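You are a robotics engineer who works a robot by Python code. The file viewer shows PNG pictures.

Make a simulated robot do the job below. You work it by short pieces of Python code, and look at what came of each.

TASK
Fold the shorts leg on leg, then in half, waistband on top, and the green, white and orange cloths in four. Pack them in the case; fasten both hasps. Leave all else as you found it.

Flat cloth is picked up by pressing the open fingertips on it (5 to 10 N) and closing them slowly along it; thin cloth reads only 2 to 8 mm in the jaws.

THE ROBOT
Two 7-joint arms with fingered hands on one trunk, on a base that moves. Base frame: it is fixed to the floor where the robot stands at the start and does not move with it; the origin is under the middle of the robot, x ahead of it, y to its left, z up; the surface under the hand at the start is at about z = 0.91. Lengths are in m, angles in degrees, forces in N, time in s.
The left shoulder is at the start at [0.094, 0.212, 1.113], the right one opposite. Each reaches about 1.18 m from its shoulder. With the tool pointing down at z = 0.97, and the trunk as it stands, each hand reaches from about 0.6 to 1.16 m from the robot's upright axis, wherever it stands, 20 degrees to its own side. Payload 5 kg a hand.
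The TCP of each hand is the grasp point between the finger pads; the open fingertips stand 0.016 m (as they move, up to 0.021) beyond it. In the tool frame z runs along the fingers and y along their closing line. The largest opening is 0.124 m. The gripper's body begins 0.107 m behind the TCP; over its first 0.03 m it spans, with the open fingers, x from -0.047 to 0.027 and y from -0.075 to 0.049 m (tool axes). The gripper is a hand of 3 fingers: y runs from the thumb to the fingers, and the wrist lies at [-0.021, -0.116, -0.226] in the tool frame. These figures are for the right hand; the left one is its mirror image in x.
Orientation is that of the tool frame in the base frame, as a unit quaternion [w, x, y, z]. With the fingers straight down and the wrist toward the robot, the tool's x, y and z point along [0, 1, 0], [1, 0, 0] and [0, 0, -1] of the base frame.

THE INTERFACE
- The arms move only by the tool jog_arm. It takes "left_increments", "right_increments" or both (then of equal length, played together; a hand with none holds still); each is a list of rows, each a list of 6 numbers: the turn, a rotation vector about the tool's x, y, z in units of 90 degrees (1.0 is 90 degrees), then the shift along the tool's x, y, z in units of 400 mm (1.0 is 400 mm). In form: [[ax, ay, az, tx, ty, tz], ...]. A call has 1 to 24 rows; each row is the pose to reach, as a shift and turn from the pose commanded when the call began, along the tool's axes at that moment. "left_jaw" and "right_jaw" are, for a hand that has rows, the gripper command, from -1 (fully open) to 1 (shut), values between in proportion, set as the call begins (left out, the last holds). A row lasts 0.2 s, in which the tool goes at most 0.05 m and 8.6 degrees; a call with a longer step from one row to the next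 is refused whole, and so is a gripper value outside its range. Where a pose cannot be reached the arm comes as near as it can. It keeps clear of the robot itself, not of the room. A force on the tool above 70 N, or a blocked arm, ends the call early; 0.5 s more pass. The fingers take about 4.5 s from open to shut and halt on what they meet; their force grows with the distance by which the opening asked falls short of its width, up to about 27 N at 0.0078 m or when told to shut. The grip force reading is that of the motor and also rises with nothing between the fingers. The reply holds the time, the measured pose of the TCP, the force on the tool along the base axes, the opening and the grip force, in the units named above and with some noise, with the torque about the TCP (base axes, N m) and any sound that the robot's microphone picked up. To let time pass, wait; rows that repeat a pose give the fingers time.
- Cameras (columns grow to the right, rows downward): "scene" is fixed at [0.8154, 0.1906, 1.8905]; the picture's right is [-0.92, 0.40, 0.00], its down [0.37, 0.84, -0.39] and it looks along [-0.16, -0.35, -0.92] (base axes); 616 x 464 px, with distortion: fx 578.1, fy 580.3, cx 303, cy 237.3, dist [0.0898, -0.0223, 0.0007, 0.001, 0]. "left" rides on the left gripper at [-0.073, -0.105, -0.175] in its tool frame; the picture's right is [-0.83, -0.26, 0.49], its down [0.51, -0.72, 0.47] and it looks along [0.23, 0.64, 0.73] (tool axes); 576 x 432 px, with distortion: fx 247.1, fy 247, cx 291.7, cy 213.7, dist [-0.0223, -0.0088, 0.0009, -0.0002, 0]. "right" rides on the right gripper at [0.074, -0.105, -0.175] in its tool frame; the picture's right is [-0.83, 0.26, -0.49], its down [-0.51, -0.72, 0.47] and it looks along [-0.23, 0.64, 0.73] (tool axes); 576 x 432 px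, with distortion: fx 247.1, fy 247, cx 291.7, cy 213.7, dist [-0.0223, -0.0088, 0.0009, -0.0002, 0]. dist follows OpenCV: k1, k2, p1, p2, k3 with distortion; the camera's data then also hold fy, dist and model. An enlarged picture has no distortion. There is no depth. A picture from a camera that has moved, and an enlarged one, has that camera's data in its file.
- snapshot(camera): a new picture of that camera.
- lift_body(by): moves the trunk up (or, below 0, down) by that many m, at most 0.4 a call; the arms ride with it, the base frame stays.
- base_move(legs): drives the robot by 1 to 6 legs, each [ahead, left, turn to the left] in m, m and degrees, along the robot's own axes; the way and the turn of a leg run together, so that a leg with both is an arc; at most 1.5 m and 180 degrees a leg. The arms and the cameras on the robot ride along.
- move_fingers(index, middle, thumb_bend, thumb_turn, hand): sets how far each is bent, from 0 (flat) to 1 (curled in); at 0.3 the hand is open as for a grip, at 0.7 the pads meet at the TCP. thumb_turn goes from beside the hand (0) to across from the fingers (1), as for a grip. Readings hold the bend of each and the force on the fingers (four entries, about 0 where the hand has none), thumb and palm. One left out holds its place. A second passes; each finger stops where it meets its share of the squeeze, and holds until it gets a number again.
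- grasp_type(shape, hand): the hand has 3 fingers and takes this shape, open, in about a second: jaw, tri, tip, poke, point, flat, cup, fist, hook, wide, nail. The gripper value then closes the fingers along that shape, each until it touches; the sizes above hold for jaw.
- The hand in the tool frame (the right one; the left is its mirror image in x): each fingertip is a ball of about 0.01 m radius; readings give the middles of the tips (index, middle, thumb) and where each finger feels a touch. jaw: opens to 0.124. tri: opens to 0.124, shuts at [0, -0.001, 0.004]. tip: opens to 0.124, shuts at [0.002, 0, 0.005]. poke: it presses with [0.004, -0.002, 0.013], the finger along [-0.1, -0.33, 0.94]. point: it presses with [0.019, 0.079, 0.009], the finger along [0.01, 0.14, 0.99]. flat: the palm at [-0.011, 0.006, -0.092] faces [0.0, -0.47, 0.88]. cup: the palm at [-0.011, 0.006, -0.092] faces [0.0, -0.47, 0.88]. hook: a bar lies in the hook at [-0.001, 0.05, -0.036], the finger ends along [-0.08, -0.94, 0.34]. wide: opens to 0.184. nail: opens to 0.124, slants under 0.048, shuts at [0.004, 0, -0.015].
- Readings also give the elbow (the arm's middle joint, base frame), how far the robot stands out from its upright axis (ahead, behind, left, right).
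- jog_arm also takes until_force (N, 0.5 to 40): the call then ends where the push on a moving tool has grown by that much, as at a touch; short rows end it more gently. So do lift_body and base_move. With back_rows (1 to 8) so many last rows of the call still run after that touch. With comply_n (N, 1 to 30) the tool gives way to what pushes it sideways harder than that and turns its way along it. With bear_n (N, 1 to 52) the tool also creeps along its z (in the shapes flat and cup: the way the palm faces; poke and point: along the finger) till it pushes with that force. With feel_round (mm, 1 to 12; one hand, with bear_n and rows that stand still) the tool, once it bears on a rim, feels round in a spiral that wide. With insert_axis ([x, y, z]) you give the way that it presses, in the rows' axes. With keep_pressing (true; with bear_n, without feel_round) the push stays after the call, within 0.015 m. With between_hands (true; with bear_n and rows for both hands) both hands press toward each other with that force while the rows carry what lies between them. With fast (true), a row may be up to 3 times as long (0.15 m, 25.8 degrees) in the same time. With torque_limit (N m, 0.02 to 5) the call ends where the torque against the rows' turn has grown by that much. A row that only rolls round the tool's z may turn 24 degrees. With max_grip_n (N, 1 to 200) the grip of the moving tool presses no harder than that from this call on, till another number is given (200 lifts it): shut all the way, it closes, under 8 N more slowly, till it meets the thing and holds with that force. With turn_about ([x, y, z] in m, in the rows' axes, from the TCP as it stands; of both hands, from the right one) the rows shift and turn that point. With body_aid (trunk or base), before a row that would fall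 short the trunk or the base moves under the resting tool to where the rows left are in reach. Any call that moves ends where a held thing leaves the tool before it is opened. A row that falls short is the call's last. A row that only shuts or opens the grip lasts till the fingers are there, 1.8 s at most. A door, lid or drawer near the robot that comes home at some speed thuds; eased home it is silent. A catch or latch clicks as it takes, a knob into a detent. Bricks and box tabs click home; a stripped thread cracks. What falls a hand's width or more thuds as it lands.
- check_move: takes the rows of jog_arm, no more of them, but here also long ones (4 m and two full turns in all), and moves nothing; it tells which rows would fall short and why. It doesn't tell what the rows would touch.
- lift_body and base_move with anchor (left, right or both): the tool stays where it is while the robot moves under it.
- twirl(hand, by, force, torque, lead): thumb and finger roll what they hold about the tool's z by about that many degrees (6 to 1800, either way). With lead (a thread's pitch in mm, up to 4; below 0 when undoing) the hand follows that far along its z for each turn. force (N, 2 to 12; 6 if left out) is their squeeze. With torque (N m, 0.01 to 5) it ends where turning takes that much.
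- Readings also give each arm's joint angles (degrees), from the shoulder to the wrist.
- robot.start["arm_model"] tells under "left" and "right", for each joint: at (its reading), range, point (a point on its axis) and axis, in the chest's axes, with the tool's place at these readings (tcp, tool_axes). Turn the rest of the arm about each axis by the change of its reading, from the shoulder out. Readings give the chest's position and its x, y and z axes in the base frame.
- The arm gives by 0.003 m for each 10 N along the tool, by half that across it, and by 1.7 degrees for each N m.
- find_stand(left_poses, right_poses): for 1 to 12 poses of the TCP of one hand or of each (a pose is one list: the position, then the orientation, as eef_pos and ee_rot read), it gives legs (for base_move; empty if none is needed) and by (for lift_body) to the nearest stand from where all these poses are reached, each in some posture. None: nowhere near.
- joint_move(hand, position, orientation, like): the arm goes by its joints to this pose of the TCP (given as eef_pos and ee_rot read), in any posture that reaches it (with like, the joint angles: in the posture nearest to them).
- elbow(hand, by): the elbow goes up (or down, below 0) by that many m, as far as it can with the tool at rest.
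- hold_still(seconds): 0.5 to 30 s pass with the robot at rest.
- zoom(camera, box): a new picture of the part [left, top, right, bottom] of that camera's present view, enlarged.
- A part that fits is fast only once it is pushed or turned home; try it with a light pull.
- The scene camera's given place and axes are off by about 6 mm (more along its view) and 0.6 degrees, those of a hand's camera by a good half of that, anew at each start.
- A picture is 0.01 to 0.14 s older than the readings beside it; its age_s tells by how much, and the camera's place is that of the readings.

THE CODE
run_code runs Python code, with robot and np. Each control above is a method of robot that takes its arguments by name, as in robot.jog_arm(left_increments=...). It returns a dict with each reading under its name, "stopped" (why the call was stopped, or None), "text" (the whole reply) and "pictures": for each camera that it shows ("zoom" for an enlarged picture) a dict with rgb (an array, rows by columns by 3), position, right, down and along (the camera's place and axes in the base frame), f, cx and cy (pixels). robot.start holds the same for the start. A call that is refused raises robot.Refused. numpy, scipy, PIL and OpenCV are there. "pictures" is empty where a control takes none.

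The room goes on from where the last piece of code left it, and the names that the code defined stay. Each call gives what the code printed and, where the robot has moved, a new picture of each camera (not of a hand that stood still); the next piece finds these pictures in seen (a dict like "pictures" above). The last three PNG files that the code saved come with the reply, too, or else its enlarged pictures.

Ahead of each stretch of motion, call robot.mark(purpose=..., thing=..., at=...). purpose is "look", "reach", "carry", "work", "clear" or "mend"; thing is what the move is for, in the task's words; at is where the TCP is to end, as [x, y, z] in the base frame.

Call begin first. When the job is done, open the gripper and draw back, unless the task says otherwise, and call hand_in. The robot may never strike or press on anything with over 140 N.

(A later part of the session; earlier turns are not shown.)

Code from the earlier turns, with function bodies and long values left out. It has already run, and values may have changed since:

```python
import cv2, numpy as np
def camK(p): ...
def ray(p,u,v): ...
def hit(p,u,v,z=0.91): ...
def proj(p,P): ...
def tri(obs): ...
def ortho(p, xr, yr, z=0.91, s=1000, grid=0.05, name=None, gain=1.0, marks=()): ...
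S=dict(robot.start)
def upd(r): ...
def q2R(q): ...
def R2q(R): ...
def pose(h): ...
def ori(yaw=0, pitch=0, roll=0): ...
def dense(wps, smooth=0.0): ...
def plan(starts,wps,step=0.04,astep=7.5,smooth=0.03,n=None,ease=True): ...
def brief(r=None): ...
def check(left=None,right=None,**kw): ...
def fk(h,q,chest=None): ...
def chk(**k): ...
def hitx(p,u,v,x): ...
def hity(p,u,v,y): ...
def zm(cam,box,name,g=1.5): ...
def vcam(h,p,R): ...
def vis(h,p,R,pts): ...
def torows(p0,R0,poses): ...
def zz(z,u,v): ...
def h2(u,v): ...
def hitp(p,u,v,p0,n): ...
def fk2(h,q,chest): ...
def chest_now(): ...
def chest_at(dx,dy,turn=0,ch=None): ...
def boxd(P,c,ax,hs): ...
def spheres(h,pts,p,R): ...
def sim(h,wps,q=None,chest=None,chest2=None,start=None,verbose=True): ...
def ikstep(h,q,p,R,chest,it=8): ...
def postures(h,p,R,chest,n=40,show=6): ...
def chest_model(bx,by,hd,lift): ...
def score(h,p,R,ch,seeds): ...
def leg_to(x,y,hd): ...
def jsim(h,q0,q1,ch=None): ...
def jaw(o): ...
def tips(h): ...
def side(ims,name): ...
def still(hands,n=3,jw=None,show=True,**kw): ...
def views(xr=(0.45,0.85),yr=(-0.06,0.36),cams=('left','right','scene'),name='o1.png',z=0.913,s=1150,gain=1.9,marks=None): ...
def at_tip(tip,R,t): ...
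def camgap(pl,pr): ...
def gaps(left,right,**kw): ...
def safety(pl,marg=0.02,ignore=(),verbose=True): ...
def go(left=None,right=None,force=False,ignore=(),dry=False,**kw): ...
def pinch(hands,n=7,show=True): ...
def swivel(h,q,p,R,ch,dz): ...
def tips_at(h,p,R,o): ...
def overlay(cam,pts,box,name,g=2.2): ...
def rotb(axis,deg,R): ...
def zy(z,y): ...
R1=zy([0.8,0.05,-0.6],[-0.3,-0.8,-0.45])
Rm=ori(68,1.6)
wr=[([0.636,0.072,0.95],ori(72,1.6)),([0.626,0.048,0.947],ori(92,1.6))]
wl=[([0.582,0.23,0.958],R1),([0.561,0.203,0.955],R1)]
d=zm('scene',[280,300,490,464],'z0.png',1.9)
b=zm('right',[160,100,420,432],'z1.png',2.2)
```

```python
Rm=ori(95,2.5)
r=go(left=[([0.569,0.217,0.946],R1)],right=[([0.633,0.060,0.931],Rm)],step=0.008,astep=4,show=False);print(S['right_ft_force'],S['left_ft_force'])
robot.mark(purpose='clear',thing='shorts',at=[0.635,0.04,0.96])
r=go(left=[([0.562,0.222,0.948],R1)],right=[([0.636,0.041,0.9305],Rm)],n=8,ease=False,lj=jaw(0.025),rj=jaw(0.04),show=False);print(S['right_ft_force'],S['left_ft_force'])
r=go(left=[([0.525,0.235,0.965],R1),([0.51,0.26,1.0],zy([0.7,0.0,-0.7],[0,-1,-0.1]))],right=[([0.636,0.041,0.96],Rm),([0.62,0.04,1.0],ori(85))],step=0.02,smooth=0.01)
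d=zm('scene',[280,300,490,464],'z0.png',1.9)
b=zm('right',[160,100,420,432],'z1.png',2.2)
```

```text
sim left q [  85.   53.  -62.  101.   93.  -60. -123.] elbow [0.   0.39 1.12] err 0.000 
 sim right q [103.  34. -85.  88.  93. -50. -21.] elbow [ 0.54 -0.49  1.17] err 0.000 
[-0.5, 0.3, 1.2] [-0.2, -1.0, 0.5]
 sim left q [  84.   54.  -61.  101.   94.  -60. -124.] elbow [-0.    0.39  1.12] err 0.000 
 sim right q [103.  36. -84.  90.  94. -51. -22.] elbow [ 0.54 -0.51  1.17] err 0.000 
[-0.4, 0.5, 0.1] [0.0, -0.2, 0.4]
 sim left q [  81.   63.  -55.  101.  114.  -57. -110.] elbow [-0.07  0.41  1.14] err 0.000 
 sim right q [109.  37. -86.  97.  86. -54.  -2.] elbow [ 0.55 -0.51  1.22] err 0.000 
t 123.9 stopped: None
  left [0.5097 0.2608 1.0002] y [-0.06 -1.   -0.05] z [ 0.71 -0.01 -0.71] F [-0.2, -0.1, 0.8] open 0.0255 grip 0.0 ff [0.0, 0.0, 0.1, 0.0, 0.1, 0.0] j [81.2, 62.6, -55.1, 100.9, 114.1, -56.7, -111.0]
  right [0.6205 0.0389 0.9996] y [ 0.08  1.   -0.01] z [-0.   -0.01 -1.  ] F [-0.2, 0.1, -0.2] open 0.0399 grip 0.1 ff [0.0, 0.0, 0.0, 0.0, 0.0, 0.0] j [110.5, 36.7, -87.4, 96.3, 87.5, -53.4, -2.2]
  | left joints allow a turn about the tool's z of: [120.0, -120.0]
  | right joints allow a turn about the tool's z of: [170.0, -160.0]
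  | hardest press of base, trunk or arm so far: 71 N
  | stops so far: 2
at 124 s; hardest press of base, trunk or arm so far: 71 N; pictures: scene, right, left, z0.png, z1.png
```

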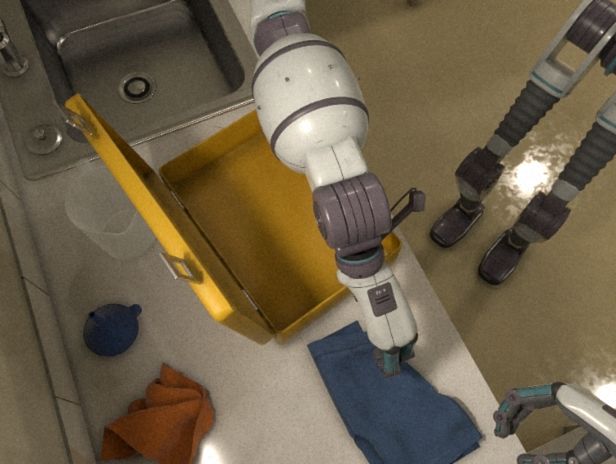

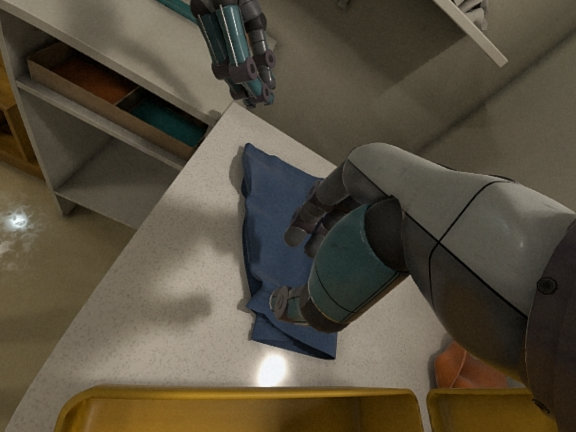

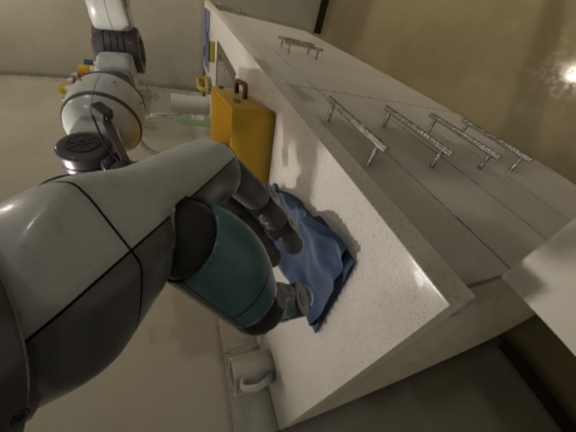

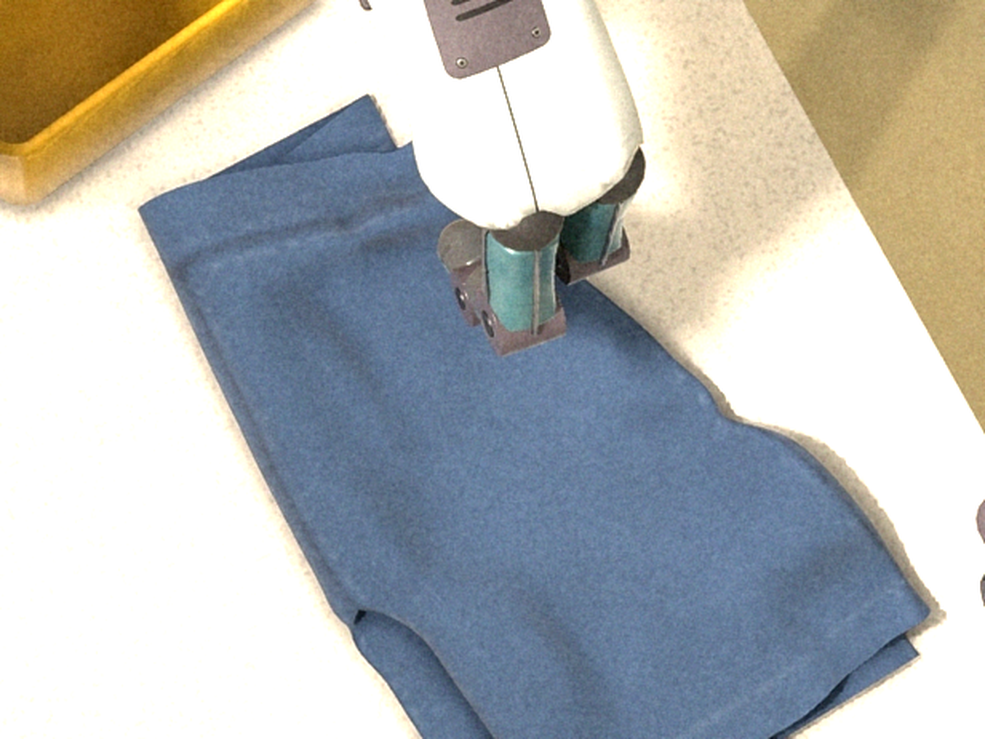

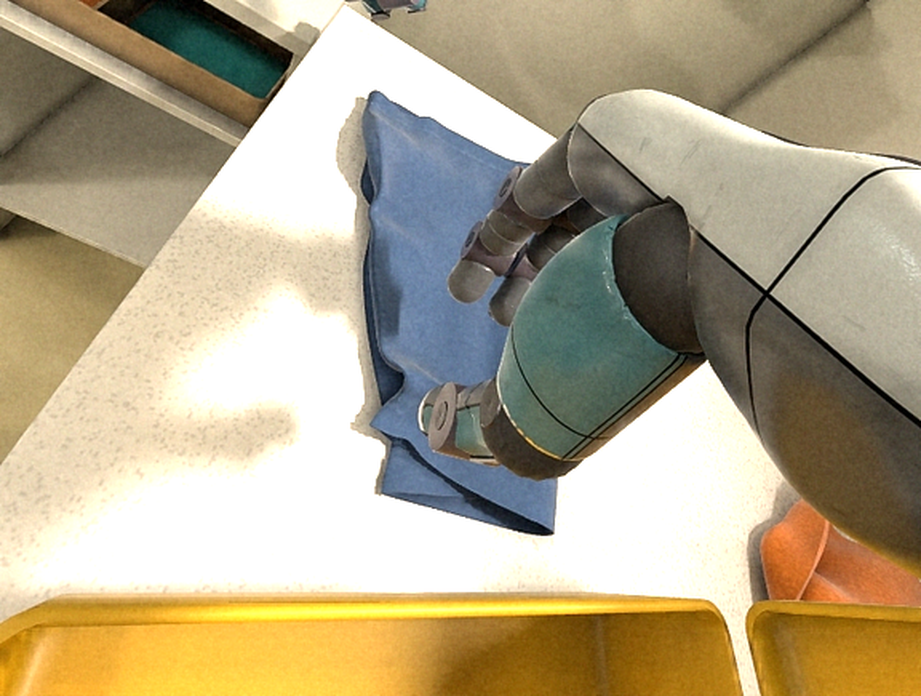

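```python
Rs=ori(92,-20);tS=np.array([-0.0035,0.02,0.005])
robot.mark(purpose='work',thing='shorts',at=[0.632,0.02,0.94])
wr=[at_tip([0.632,0.095,0.96],Rs,tS),at_tip([0.632,0.092,0.9265],Rs,tS)]
wl=[([0.56,0.28,1.03],ori(-55,5,20)),([0.58,0.30,1.04],ori(-25,12))]
r=go(right=wr,left=wl,rj=jaw(0.02),step=0.02,smooth=0.008,show=False);print(S['right_ft_force'],tips('right'))
r=go(right=[at_tip([0.636,0.03,0.9255],Rs,tS),at_tip([0.637,0.018,0.94],Rs,tS),([0.665,0.05,0.97],ori(92,0))],step=0.012,astep=5,smooth=0.006)
P21=views(cams=('left','right','scene'),marks=[],xr=(0.5,0.78),yr=(-0.04,0.3),s=1400,z=0.917)
```

```text
sim left q [ 94.  56. -62.  90.  95. -54. -22.] elbow [0.01 0.4  1.17] err 0.000 
 sim right q [110.  22. -91.  79.  89. -70. -11.] elbow [ 0.55 -0.39  1.22] err 0.000 
[0.1, 0.1, 0.0] [array([0.6202, 0.0913, 0.9268]), array([0.6447, 0.093 , 0.9277]), array([0.6298, 0.0551, 0.9416])]
 sim right q [106.  33. -83.  85.  93. -56. -20.] elbow [ 0.55 -0.48  1.19] err 0.000 
t 129.7 stopped: None
  left [0.5798 0.2996 1.0402] y [ 0.89 -0.41  0.21] z [ 0.19 -0.08 -0.98] F [0.0, -0.1, 0.5] open 0.0255 grip 0.0 ff [0.0, 0.0, 0.0, 0.0, 0.0, 0.0] j [95.5, 56.1, -64.1, 90.9, 95.4, -52.5, -22.1]
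  right [0.665  0.05   0.9699] y [-0.04  1.   -0.  ] z [-0. -0. -1.] F [-0.1, 0.0, -0.7] open 0.0195 grip 0.1 ff [0.0, 0.0, 0.1, 0.1, 0.1, 0.0] j [107.7, 33.3, -85.9, 85.4, 95.8, -54.1, -20.3]
  | right joints allow a turn about the tool's z of: [190.0, -140.0]
  | hardest press of base, trunk or arm so far: 71 N
  | stops so far: 2
at 130 s; hardest press of base, trunk or arm so far: 71 N; pictures: scene, right, left, o1.png
```

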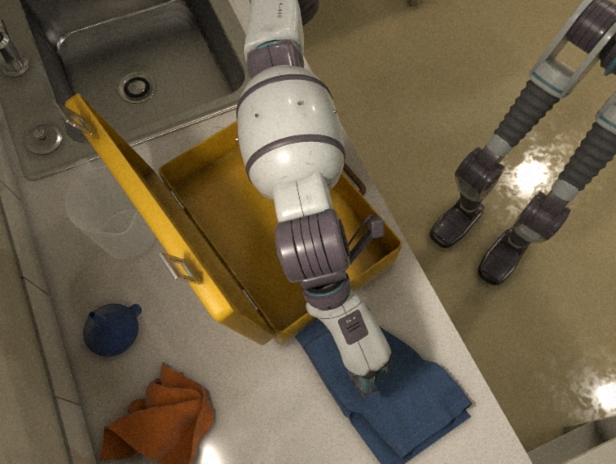

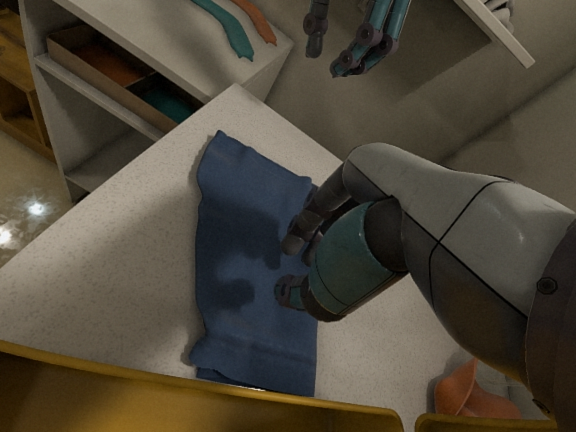

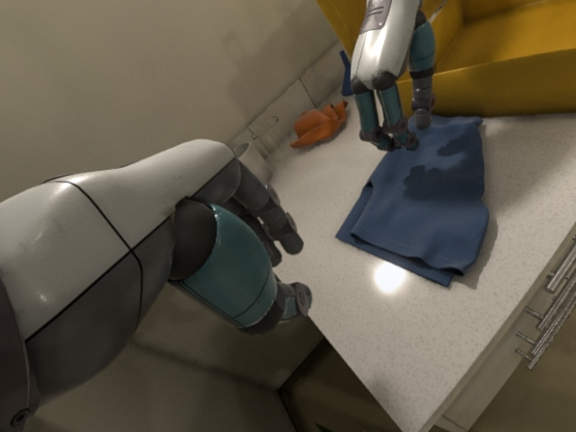

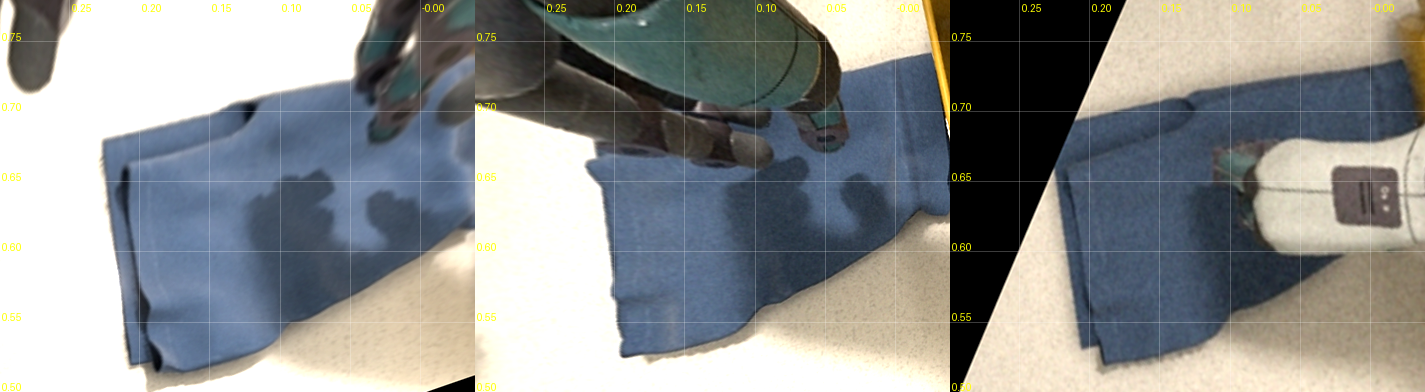

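```python
Rm=ori(100,1.6)
robot.mark(purpose='mend',thing='shorts',at=[0.64,0.165,0.93])
r=go(right=[([0.64,0.10,0.95],Rm),([0.638,0.103,0.931],Rm)],rj=jaw(0.035),step=0.015,smooth=0.008,show=False)
r=still(['right'],n=3,bear_n=3,show=False);p,R=pose('right');print(p,S['right_ft_force'])
r=go(right=[(p+[0.005,0.065,0],ori(94,1.6))],step=0.012,bear_n=3,show=False);p,R=pose('right')
robot.mark(purpose='reach',thing='waistband of the shorts',at=[0.665,0.075,0.93])
r=go(right=[(p+[0,0,0.03],R),([0.665,0.08,0.965],ori(95,1.6))],step=0.02,smooth=0.012)
P21=views(cams=('left','right','scene'),marks=tips('right'),xr=(0.5,0.78),yr=(-0.04,0.32),s=1300,z=0.917)
```

```text
sim right q [103.  27. -84.  81.  97. -54. -29.] elbow [ 0.55 -0.44  1.17] err 0.000 
[0.6383 0.1032 0.9291] [0.4, -0.1, 3.5]
 sim right q [104.  20. -85.  73.  93. -51. -22.] elbow [ 0.54 -0.37  1.17] err 0.000 
 sim right q [104.  30. -82.  81.  95. -55. -25.] elbow [ 0.55 -0.46  1.18] err 0.000 
t 136.0 stopped: None
  left [0.5801 0.2998 1.0404] y [ 0.89 -0.41  0.21] z [ 0.19 -0.08 -0.98] F [-0.1, -0.1, 0.5] open 0.0255 grip 0.0 ff [0.0, 0.0, 0.0, 0.0, 0.0, 0.0] j [95.4, 56.1, -64.1, 90.8, 95.4, -52.5, -22.1]
  right [0.6657 0.08   0.9642] y [-0.09  1.    0.03] z [-0.    0.03 -1.  ] F [-0.1, 0.4, -0.9] open 0.0339 grip 0.0 ff [0.1, 0.0, 0.0, 0.1, 0.1, 0.0] j [105.1, 30.0, -82.8, 81.5, 96.3, -54.5, -25.2]
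  | right joints allow a turn about the tool's z of: [190.0, -140.0]
  | hardest press of base, trunk or arm so far: 71 N
  | stops so far: 2
at 136 s; hardest press of base, trunk or arm so far: 71 N; pictures: scene, right, o1.png
```

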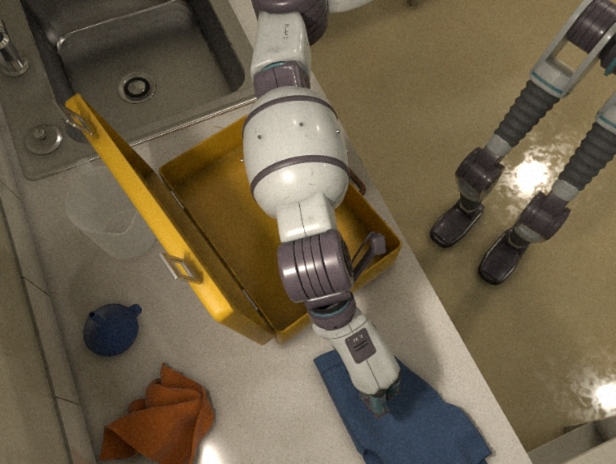

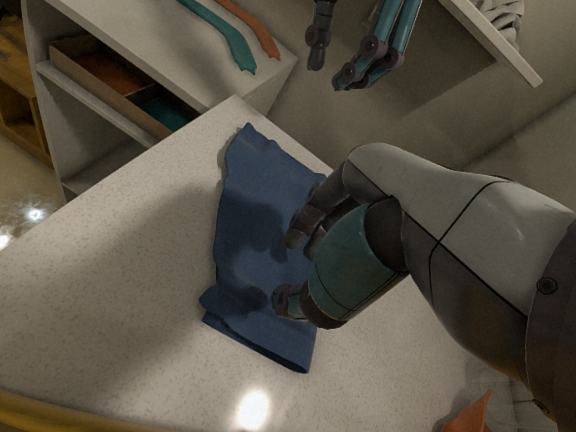

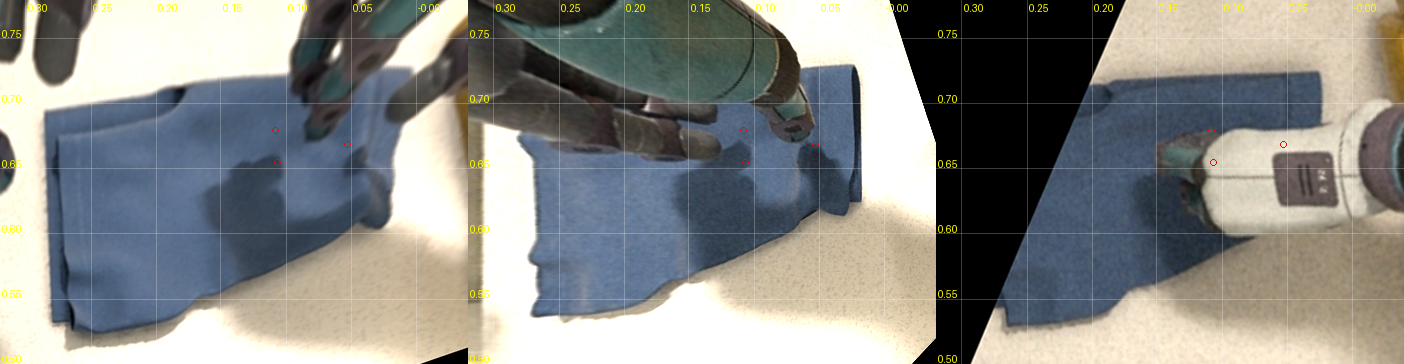

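```python
Rm=ori(93,1.6)
robot.mark(purpose='work',thing='shorts',at=[0.665,0.065,0.928])
r=go(right=[([0.665,0.066,0.945],Rm),([0.665,0.065,0.931],Rm)],step=0.015,smooth=0.008,show=False)
pinch(['right'],n=8)
r=go(right=[([0.665,0.068,0.985],Rm)],step=0.02)
a=zm('left',[330,80,530,300],'z0.png',2.2)
```

```text
sim right q [103.  32. -83.  83.  93. -52. -23.] elbow [ 0.54 -0.47  1.17] err 0.000 
 pinch right ([0.6647, 0.0652, 0.9299], [0.2, 0.2, 7.2]) -> [0.6652, 0.0645, 0.9292] [-0.1, -1.1, 8.0] open 0.0 grip 27.3
 sim right q [106.  32. -82.  84.  95. -55. -21.] elbow [ 0.55 -0.47  1.2 ] err 0.000 
t 142.4 stopped: None
  left [0.5803 0.2997 1.0401] y [ 0.89 -0.41  0.21] z [ 0.19 -0.08 -0.98] F [-0.2, 0.0, 0.4] open 0.0255 grip 0.1 ff [0.1, 0.0, 0.1, 0.0, 0.0, 0.0] j [95.3, 56.0, -64.1, 90.8, 95.4, -52.4, -22.1]
  right [0.6649 0.0686 0.9802] y [-0.05  1.    0.03] z [-0.    0.03 -1.  ] F [-0.1, 0.1, -0.9] open 0.0 grip 26.8 ff [0.0, 0.1, 0.1, 0.0, 0.0, 0.1] j [106.5, 31.7, -83.3, 83.9, 95.3, -54.5, -21.1]
  | right joints allow a turn about the tool's z of: [190.0, -140.0]
  | hardest press of base, trunk or arm so far: 71 N
  | stops so far: 2
at 142 s; hardest press of base, trunk or arm so far: 71 N; pictures: scene, right, z0.png
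```

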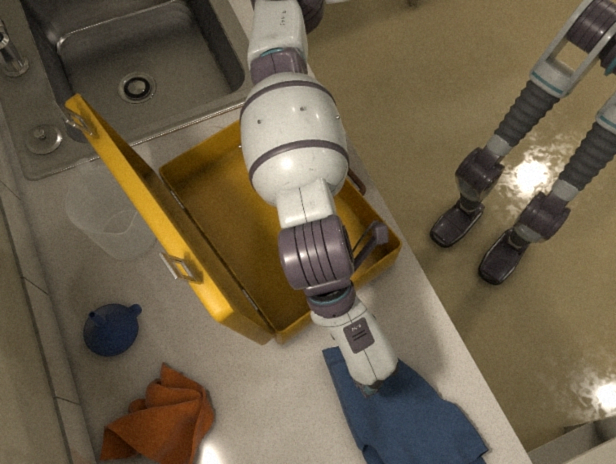

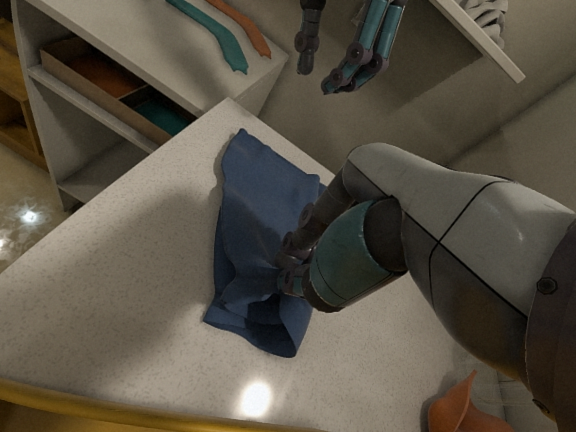

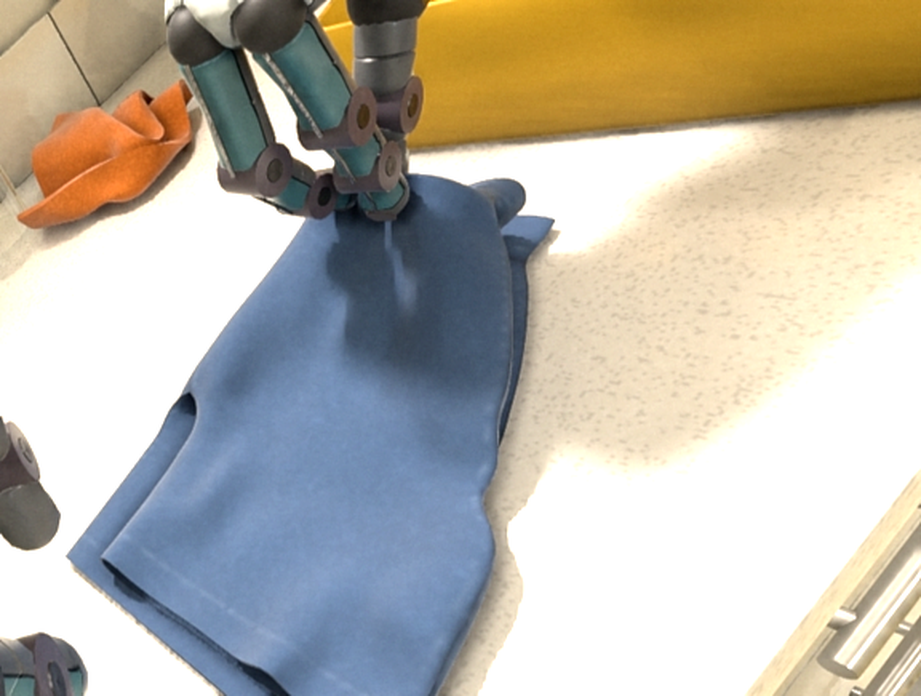

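```python
robot.mark(purpose='mend',thing='shorts',at=[0.665,0.068,0.929])
r=go(right=[([0.665,0.065,0.932],Rm)],step=0.02,show=False)
r=still(['right'],n=2,bear_n=2,show=False)
p,R=pose('right')
r=go(right=[(p+[0,0.006,0],ori(93,1.8))],n=10,ease=False,rj=jaw(0.06),bear_n=2)
print(tips('right'))
a=zm('left',[330,80,530,300],'z0.png',2.2);b=zm('right',[170,190,390,400],'z1.png',2.2)
```

```text
sim right q [103.  32. -83.  83.  93. -52. -23.] elbow [ 0.54 -0.47  1.17] err 0.000 
 sim right q [102.  31. -82.  83.  93. -53. -23.] elbow [ 0.54 -0.47  1.17] err 0.000 
t 147.4 stopped: None
  left [0.5802 0.2994 1.0403] y [ 0.89 -0.41  0.21] z [ 0.19 -0.08 -0.98] F [0.0, 0.1, 0.3] open 0.0255 grip 0.0 ff [0.0, 0.0, 0.1, 0.0, 0.0, 0.0] j [95.4, 56.1, -64.1, 90.8, 95.4, -52.5, -22.1]
  right [0.6646 0.0705 0.9282] y [-0.05  1.    0.03] z [-0.01  0.03 -1.  ] F [0.0, -1.2, 2.0] open 0.0312 grip 0.8 ff [0.1, 0.0, 0.0, 0.0, 0.0, 0.0] j [103.1, 31.0, -84.3, 82.3, 94.2, -51.6, -23.1]
  | right joints allow a turn about the tool's z of: [190.0, -140.0]
  | hardest press of base, trunk or arm so far: 71 N
  | stops so far: 2
[array([0.6556, 0.0925, 0.9247]), array([0.6798, 0.0942, 0.9246]), array([0.6661, 0.044 , 0.924 ])]
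at 147 s; hardest press of base, trunk or arm so far: 71 N; pictures: scene, right, z0.png, z1.png
```

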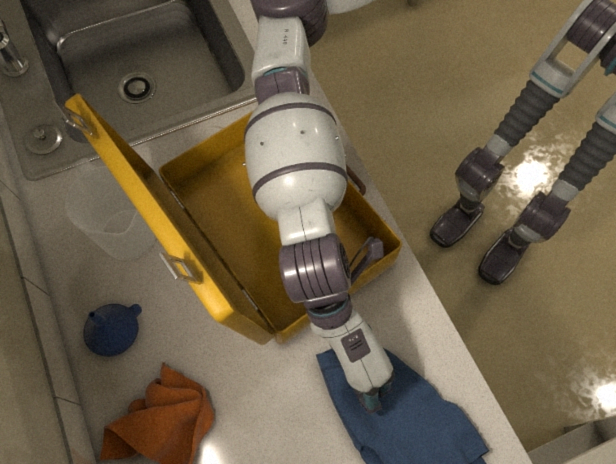

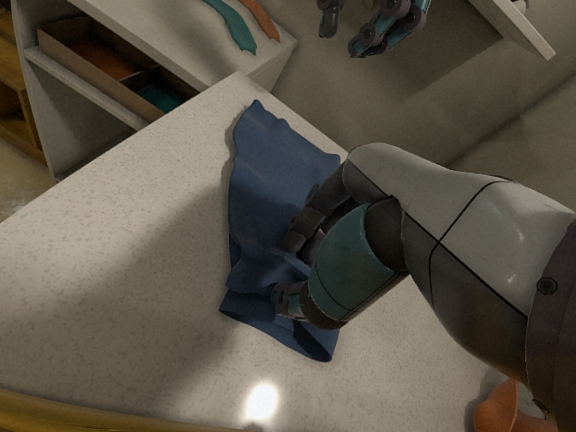

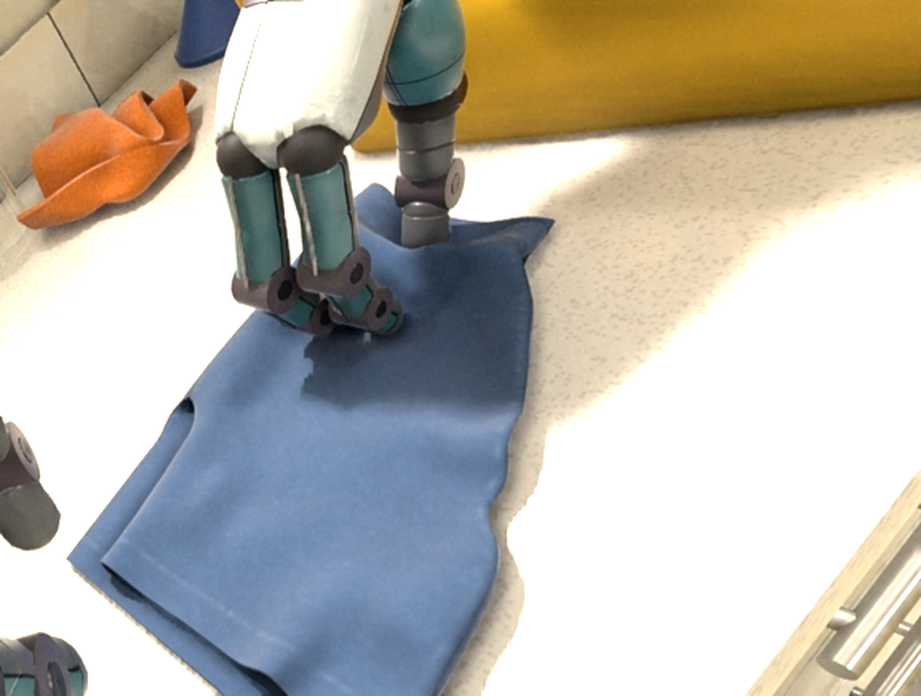

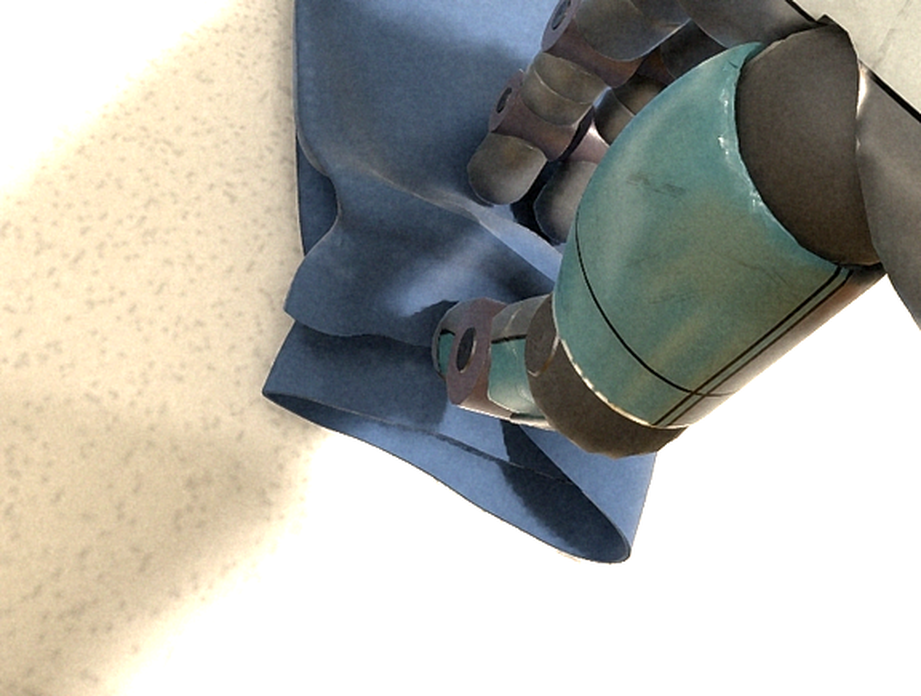

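```python
P22=views(cams=('left','right','scene'),marks=tips('right'),xr=(0.5,0.78),yr=(-0.04,0.32),s=1300,z=0.917)
print(hit(P21['right'],202,321,0.913),hit(P22['right'],219,310,0.913),hit(P21['right'],308,372,0.915),hit(P22['right'],329,361,0.915),S['right_bend'])
```

```text
[0.6264 0.0185 0.913 ] [0.6256 0.0132 0.913 ] [0.7316 0.0241 0.915 ] [0.723 0.017 0.915] [0.62, 0.62, 0.59, 1.0]
at 147 s; hardest press of base, trunk or arm so far: 71 N; pictures: o1.png
```

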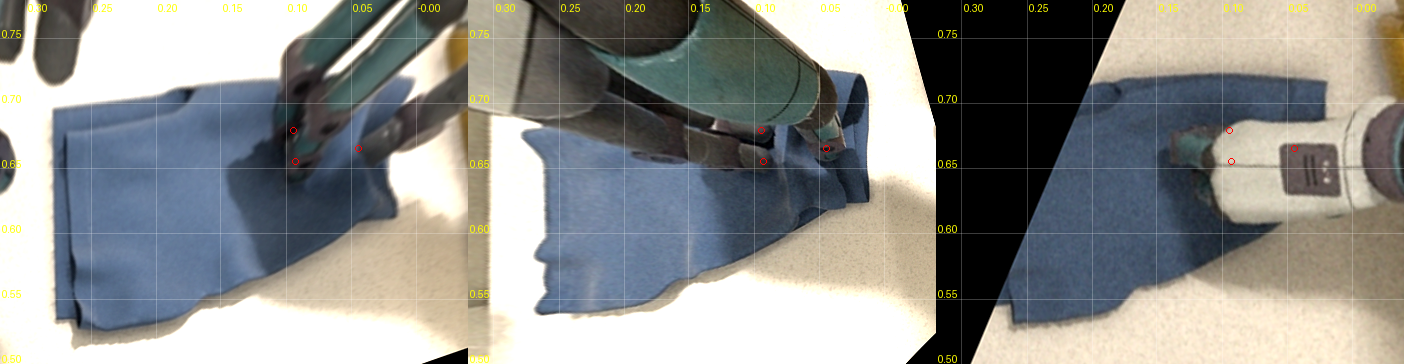

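```python
for yaw,pit in [(0,45),(15,45),(15,55)]:
    Rg=ori(yaw,pit);pg=np.array([0.468,0.10,0.917]);print(yaw,pit)
    sim('left',[(pg-0.08*Rg[:,2],Rg),(pg,Rg),([0.58,0.1,1.03],ori(yaw,0)),([0.68,0.1,0.95],ori(yaw/2,-45))])
sim('right',[([0.635,0.165,0.93],ori(97,1.3)),([0.62,0.14,0.93],ori(10,1.3))]);
```

```text
0 45
    left [0.411 0.1   0.974] q [ 35.  63. -37. 140. -16. -38.  71.] elbow [-0.21  0.35  1.03] err 0.000
    left [0.468 0.1   0.917] q [ 38.  54. -41. 130. -18. -34.  67.] elbow [-0.17  0.33  0.98] err 0.000
    left [0.58 0.1  1.03] q [ 91.  40. -59. 110.  54. -80.  36.] elbow [0.11 0.35 1.11] err 0.000
    left [0.68 0.1  0.95] q [ 104.    9.  -73.   46.   73. -101.   11.] elbow [0.32 0.17 1.18] err 0.000
   clear {'shelf': (0.029, 'elbow'), 'lowunit': (0.028, 'fore0'), 'counter': (0.047, 'fing'), 'case': (0.092, 'fing'), 'lid': (0.052, 'cam')}
15 45
    left [0.413 0.085 0.974] q [ 46.  57. -52. 144. -26. -64.  75.] elbow [-0.15  0.35  1.  ] err 0.000
    left [0.468 0.1   0.917] q [ 46.  52. -54. 133. -30. -57.  77.] elbow [-0.12  0.33  0.97] err 0.000
    left [0.58 0.1  1.03] q [ 85.  35. -52. 111.  43. -92.  48.] elbow [0.13 0.32 1.08] err 0.000
    left [0.68 0.1  0.95] q [ 102.    9.  -66.   46.   68. -103.   17.] elbow [0.31 0.17 1.16] err 0.000
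   clear {'shelf': (0.029, 'elbow'), 'lowunit': (0.015, 'elbow'), 'counter': (0.047, 'fing'), 'lid': (0.049, 'cam')}
15 55
    left [0.405 0.083 0.963] q [ 27.  50. -40. 141. -45. -52.  77.] elbow [-0.21  0.28  0.94] err 0.000
    left [0.468 0.1   0.917] q [ 31.  45. -41. 130. -46. -46.  79.] elbow [-0.17  0.26  0.91] err 0.000
    left [0.58 0.1  1.03] q [ 81.  32. -46. 111.  39. -96.  43.] elbow [0.14 0.3  1.04] err 0.000
    left [0.68 0.1  0.95] q [ 100.    8.  -62.   46.   63. -105.   17.] elbow [0.31 0.17 1.15] err 0.000
   clear {'shelf': (0.03, 'elbow'), 'lowunit': (-0.024, 'elbow'), 'counter': (0.047, 'fing'), 'lid': (0.049, 'cam')}
    right [0.635 0.165 0.93 ] q [104.  20. -84.  74.  94. -53. -25.] elbow [ 0.54 -0.38  1.17] err 0.000
    right [0.62 0.14 0.93] q [104.  16. -88.  91.  41. -88.  90.] elbow [ 0.54 -0.34  1.17] err 0.000
   clear {'counter': (0.062, 'thumb'), 'case': (0.061, 'thumb'), 'lid': (0.045, 'wrist')}
at 147 s; hardest press of base, trunk or arm so far: 71 N; pictures: none, as the robot has not moved
```

```python
p,R=pose('right');Rm=ori(96,1.3)
robot.mark(purpose='work',thing='shorts',at=[0.612,0.13,0.928])
r=go(right=[(p+[0,0,0.025],R),([0.648,0.13,0.965],Rm),([0.64,0.17,0.95],Rm)],left=[([0.60,0.34,1.08],ori(-25,12))],rj=jaw(0.09),step=0.012,smooth=0.015,show=False)
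r=go(right=[([0.64,0.17,0.931],Rm)],step=0.012,show=False)
r=still(['right'],n=3,bear_n=4,show=False);p,R=pose('right');print(p,S['right_ft_force'],tips('right'))
r=go(right=[([0.635,0.155,p[2]],ori(55,1.3)),([0.622,0.13,p[2]],ori(8,1.3))],astep=6,bear_n=4)
P23=views(cams=('left','right','scene'),marks=tips('right'),xr=(0.42,0.82),yr=(-0.04,0.32),s=1300,z=0.917)
```

```text
sim left q [ 98.  53. -61.  82.  98. -58. -27.] elbow [0.03 0.4  1.18] err 0.000 {('shelf', 'fore1'): 0.011, ('shelf', 'fore0'): 0.027}
 sim right q [104.  19. -82.  73.  93. -55. -23.] elbow [ 0.54 -0.37  1.17] err 0.000 
Traceback (most recent call last):
  File "code76", line 4, in <module>
    r=go(right=[(p+[0,0,0.025],R),([0.648,0.13,0.965],Rm),([0.64,0.17,0.95],Rm)],left=[([0.60,0.34,1.08],ori(-25,12))],rj=jaw(0.09),step=0.012,smooth=0.015,show=False)
  File "code44", line 29, in go
    if not ok and not force: raise RuntimeError('not moved: clearance check failed')
                             ^^^^^^^^^^^^^^^^^^^^^^^^^^^^^^^^^^^^^^^^^^^^^^^^^^^^^^^
RuntimeError: not moved: clearance check failed
at 147 s; hardest press of base, trunk or arm so far: 71 N; pictures: none, as the robot has not moved
```

```python
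print([round(camgap(pose('left'),(np.array([0.635,0.155,0.93]),ori(y,1.3))),3) for y in (96,75,55,30,8)],round(camgap(pose('left'),(np.array([0.64,0.17,0.95]),Rm)),3))
r=go(right=[(p+[0,0,0.025],R),([0.648,0.13,0.965],Rm),([0.64,0.17,0.95],Rm)],rj=jaw(0.09),step=0.012,smooth=0.015,show=False)
r=go(right=[([0.64,0.17,0.931],Rm)],step=0.012,show=False)
r=still(['right'],n=3,bear_n=4,show=False);p,R=pose('right');print(p,S['right_ft_force'],tips('right'))
r=go(right=[([0.635,0.155,p[2]],ori(55,1.3)),([0.622,0.13,p[2]],ori(8,1.3))],astep=6,bear_n=4)
P23=views(cams=('left','right','scene'),marks=tips('right'),xr=(0.42,0.82),yr=(-0.04,0.32),s=1300,z=0.917)
```

```text
[0.08, 0.085, 0.091, 0.1, 0.056] 0.066
 sim right q [104.  19. -82.  73.  93. -55. -23.] elbow [ 0.54 -0.37  1.17] err 0.000 
 sim right q [104.  19. -84.  73.  94. -53. -24.] elbow [ 0.54 -0.37  1.17] err 0.000 
[0.64   0.1698 0.9281] [0.7, 0.2, 4.6] [array([0.6262, 0.2226, 0.9238]), array([0.6497, 0.2255, 0.9245]), array([0.6459, 0.1139, 0.9229])]
 sim right q [104.  17. -89.  91.  41. -89.  92.] elbow [ 0.54 -0.35  1.17] err 0.000 
t 156.0 stopped: None
  left [0.5801 0.2995 1.0406] y [ 0.89 -0.41  0.21] z [ 0.19 -0.08 -0.98] F [-0.2, 0.1, 0.3] open 0.0255 grip 0.0 ff [0.0, 0.1, 0.1, 0.0, 0.1, 0.0] j [95.3, 56.0, -64.1, 90.8, 95.4, -52.4, -22.1]
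  right [0.6228 0.1301 0.9285] y [0.99 0.14 0.02] z [ 0.02  0.01 -1.  ] F [0.5, 0.3, 3.5] open 0.0894 grip 0.0 ff [0.0, 0.1, 0.0, 0.1, 0.0, 0.0] j [102.7, 17.0, -86.8, 91.5, 39.6, -89.7, 90.4]
  | right joints allow a turn about the tool's z of: [80.0, -230.0]
  | hardest press of base, trunk or arm so far: 71 N
  | stops so far: 2
at 156 s; hardest press of base, trunk or arm so far: 71 N; pictures: scene, right, o1.png
```

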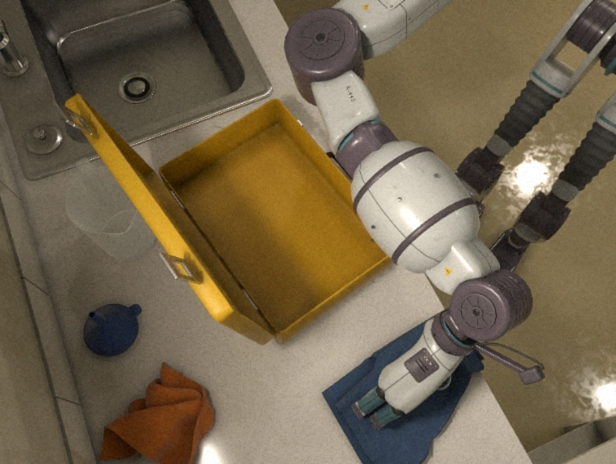

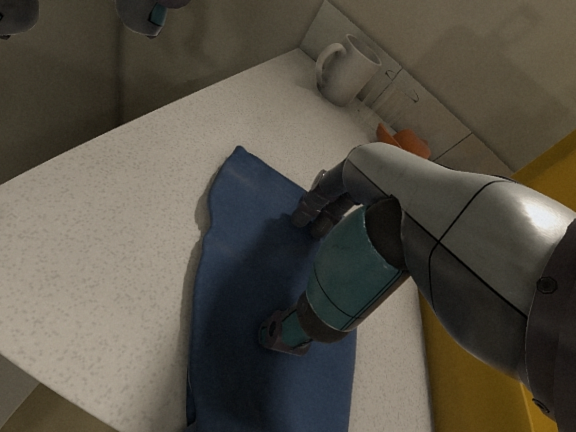

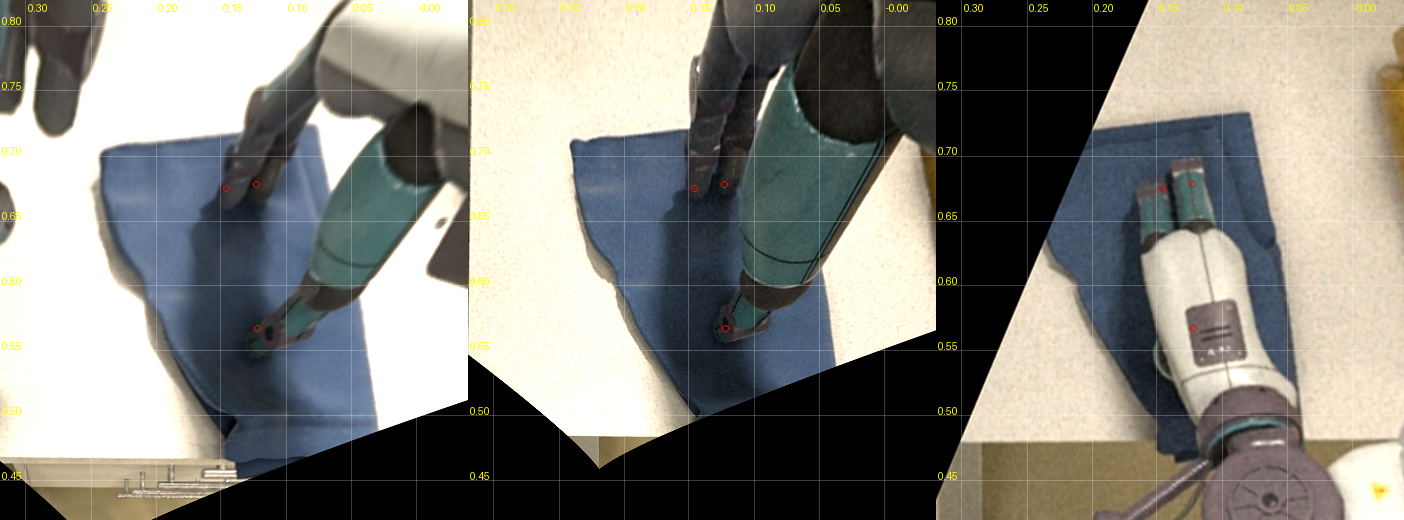

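```python
p,R=pose('right')
r=go(right=[([0.62,0.115,p[2]],ori(0,1.3))],astep=4,step=0.01,bear_n=4,show=False);p,R=pose('right')
r=go(right=[(p+[0,0,0.025],R),([0.53,0.09,0.985],ori(5,-18))],rj=jaw(0.06),step=0.025,smooth=0.012)
P23=views(cams=('left','right','scene'),marks=tips('right'),xr=(0.40,0.76),yr=(-0.04,0.30),s=1400,z=0.917)
a=zm('left',[400,200,576,400],'z0.png',2.2)
```

```text
sim right q [103.  17. -87.  92.  40. -96.  97.] elbow [ 0.53 -0.35  1.16] err 0.000 
 sim right q [ 105.   20.  -80.   98.   62. -100.   93.] elbow [ 0.54 -0.37  1.18] err 0.000 
t 159.0 stopped: None
  left [0.5803 0.2996 1.04  ] y [ 0.89 -0.41  0.21] z [ 0.19 -0.08 -0.98] F [0.0, 0.1, 0.6] open 0.0255 grip 0.1 ff [0.0, 0.0, 0.1, 0.0, 0.0, 0.0] j [95.3, 56.0, -64.1, 90.8, 95.4, -52.4, -22.1]
  right [0.5294 0.09   0.9828] y [ 0.95  0.08 -0.3 ] z [-0.3  -0.03 -0.95] F [0.2, -0.4, -0.7] open 0.06 grip 0.1 ff [0.0, 0.0, 0.0, 0.0, 0.1, 0.0] j [101.9, 19.0, -76.8, 98.5, 58.8, -101.9, 92.1]
  | right joints allow a turn about the tool's z of: [120.0, -230.0]
  | hardest press of base, trunk or arm so far: 71 N
  | stops so far: 2
at 159 s; hardest press of base, trunk or arm so far: 71 N; pictures: scene, right, o1.png, z0.png
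```

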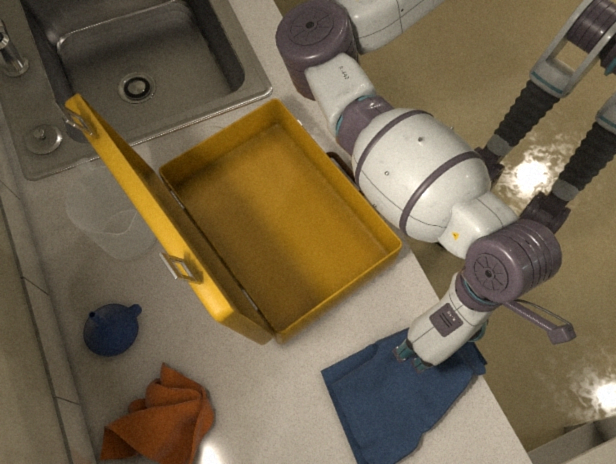

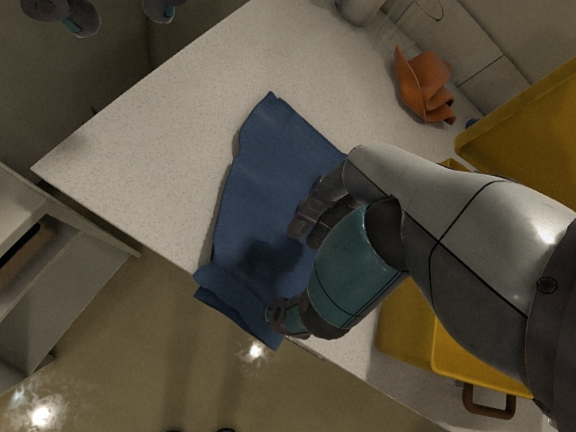

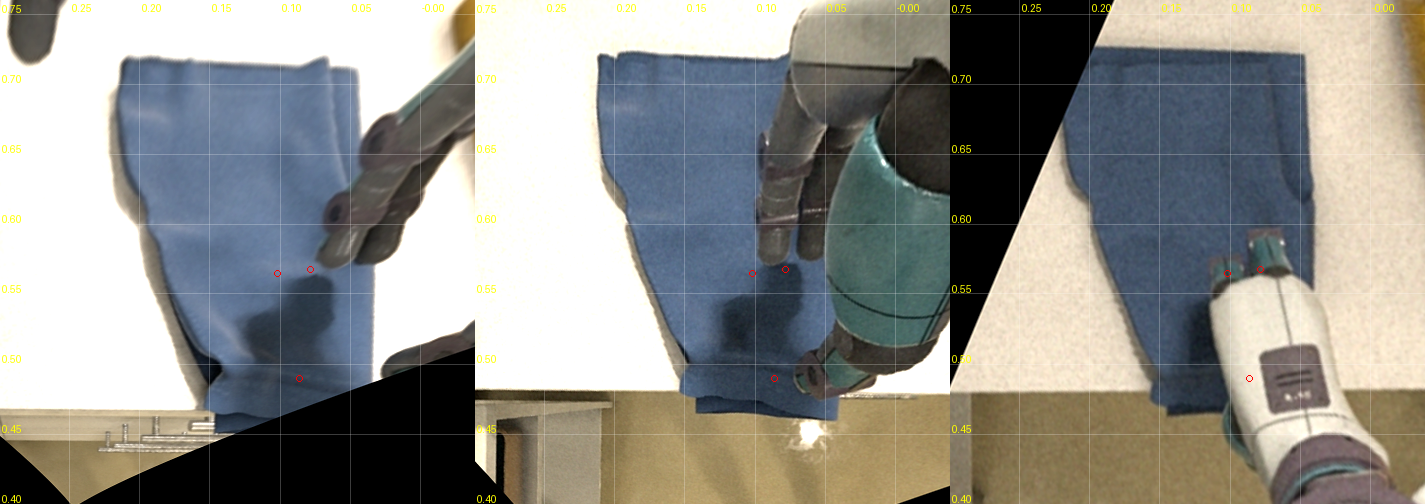

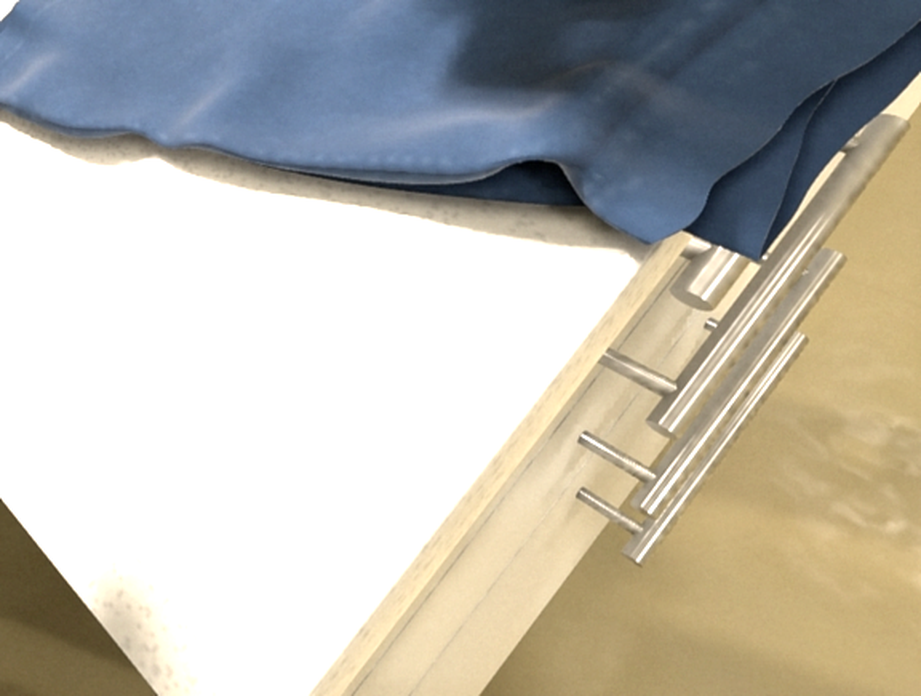

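```python
print([hitx(*zz(a,700,298),x) for x in (0.45,0.46,0.47)],[hitx(*zz(a,690,250),x) for x in (0.48,0.49)])
Rm=ori(5,-18);tR=np.mean(S['right_fingertips'][:2],0)
robot.mark(purpose='work',thing='shorts',at=[0.50,0.10,0.94])
r=go(right=[at_tip([0.56,0.105,0.935],Rm,tR),at_tip([0.56,0.105,0.9235],Rm,tR)],step=0.012,smooth=0.004,show=False);print(S['right_ft_force'])
r=go(right=[at_tip([0.534,0.105,0.9235],Rm,tR)],step=0.008,show=False);print(S['right_ft_force'])
robot.mark(purpose='clear',thing='shorts',at=[0.58,-0.12,1.08])
r=go(right=[at_tip([0.534,0.105,0.96],Rm,tR),([0.55,0.02,1.04],ori(25,-5)),([0.58,-0.12,1.08],ori(45,0))],step=0.035,smooth=0.015)
P24=views(cams=('left','right','scene'),marks=[],xr=(0.40,0.76),yr=(-0.04,0.30),s=1400,z=0.917)
```

```text
[array([0.45  , 0.1807, 0.9552]), array([0.46  , 0.1417, 0.8711]), array([0.47  , 0.1026, 0.787 ])] [array([0.48  , 0.0849, 0.7857]), array([0.49  , 0.0495, 0.7158])]
 sim right q [102.  18. -81.  96.  58. -97.  94.] elbow [ 0.54 -0.36  1.16] err 0.000 
[0.1, -0.5, 0.8]
 sim right q [101.  17. -82.  99.  58. -99.  97.] elbow [ 0.53 -0.35  1.15] err 0.000 
[0.4, -0.7, 0.8]
 sim right q [108.  54. -76. 124.  64. -75.  50.] elbow [ 0.5  -0.65  1.23] err 0.000 
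t 164.5 stopped: None
  left [0.5801 0.2998 1.0402] y [ 0.89 -0.41  0.21] z [ 0.19 -0.08 -0.98] F [0.0, 0.1, 0.9] open 0.0255 grip 0.1 ff [0.0, 0.0, 0.1, 0.0, 0.0, 0.0] j [95.5, 56.1, -64.0, 90.9, 95.4, -52.5, -22.1]
  right [ 0.5799 -0.1208  1.0795] y [ 0.71  0.71 -0.  ] z [-0.01  0.   -1.  ] F [-0.2, 0.1, -0.5] open 0.0597 grip 0.1 ff [0.0, 0.1, 0.0, 0.1, 0.0, 0.1] j [104.8, 53.9, -71.0, 124.2, 63.3, -76.9, 48.7]
  | right joints allow a turn about the tool's z of: [120.0, -210.0]
  | hardest press of base, trunk or arm so far: 71 N
  | stops so far: 2
at 164 s; hardest press of base, trunk or arm so far: 71 N; pictures: scene, right, o1.png
```

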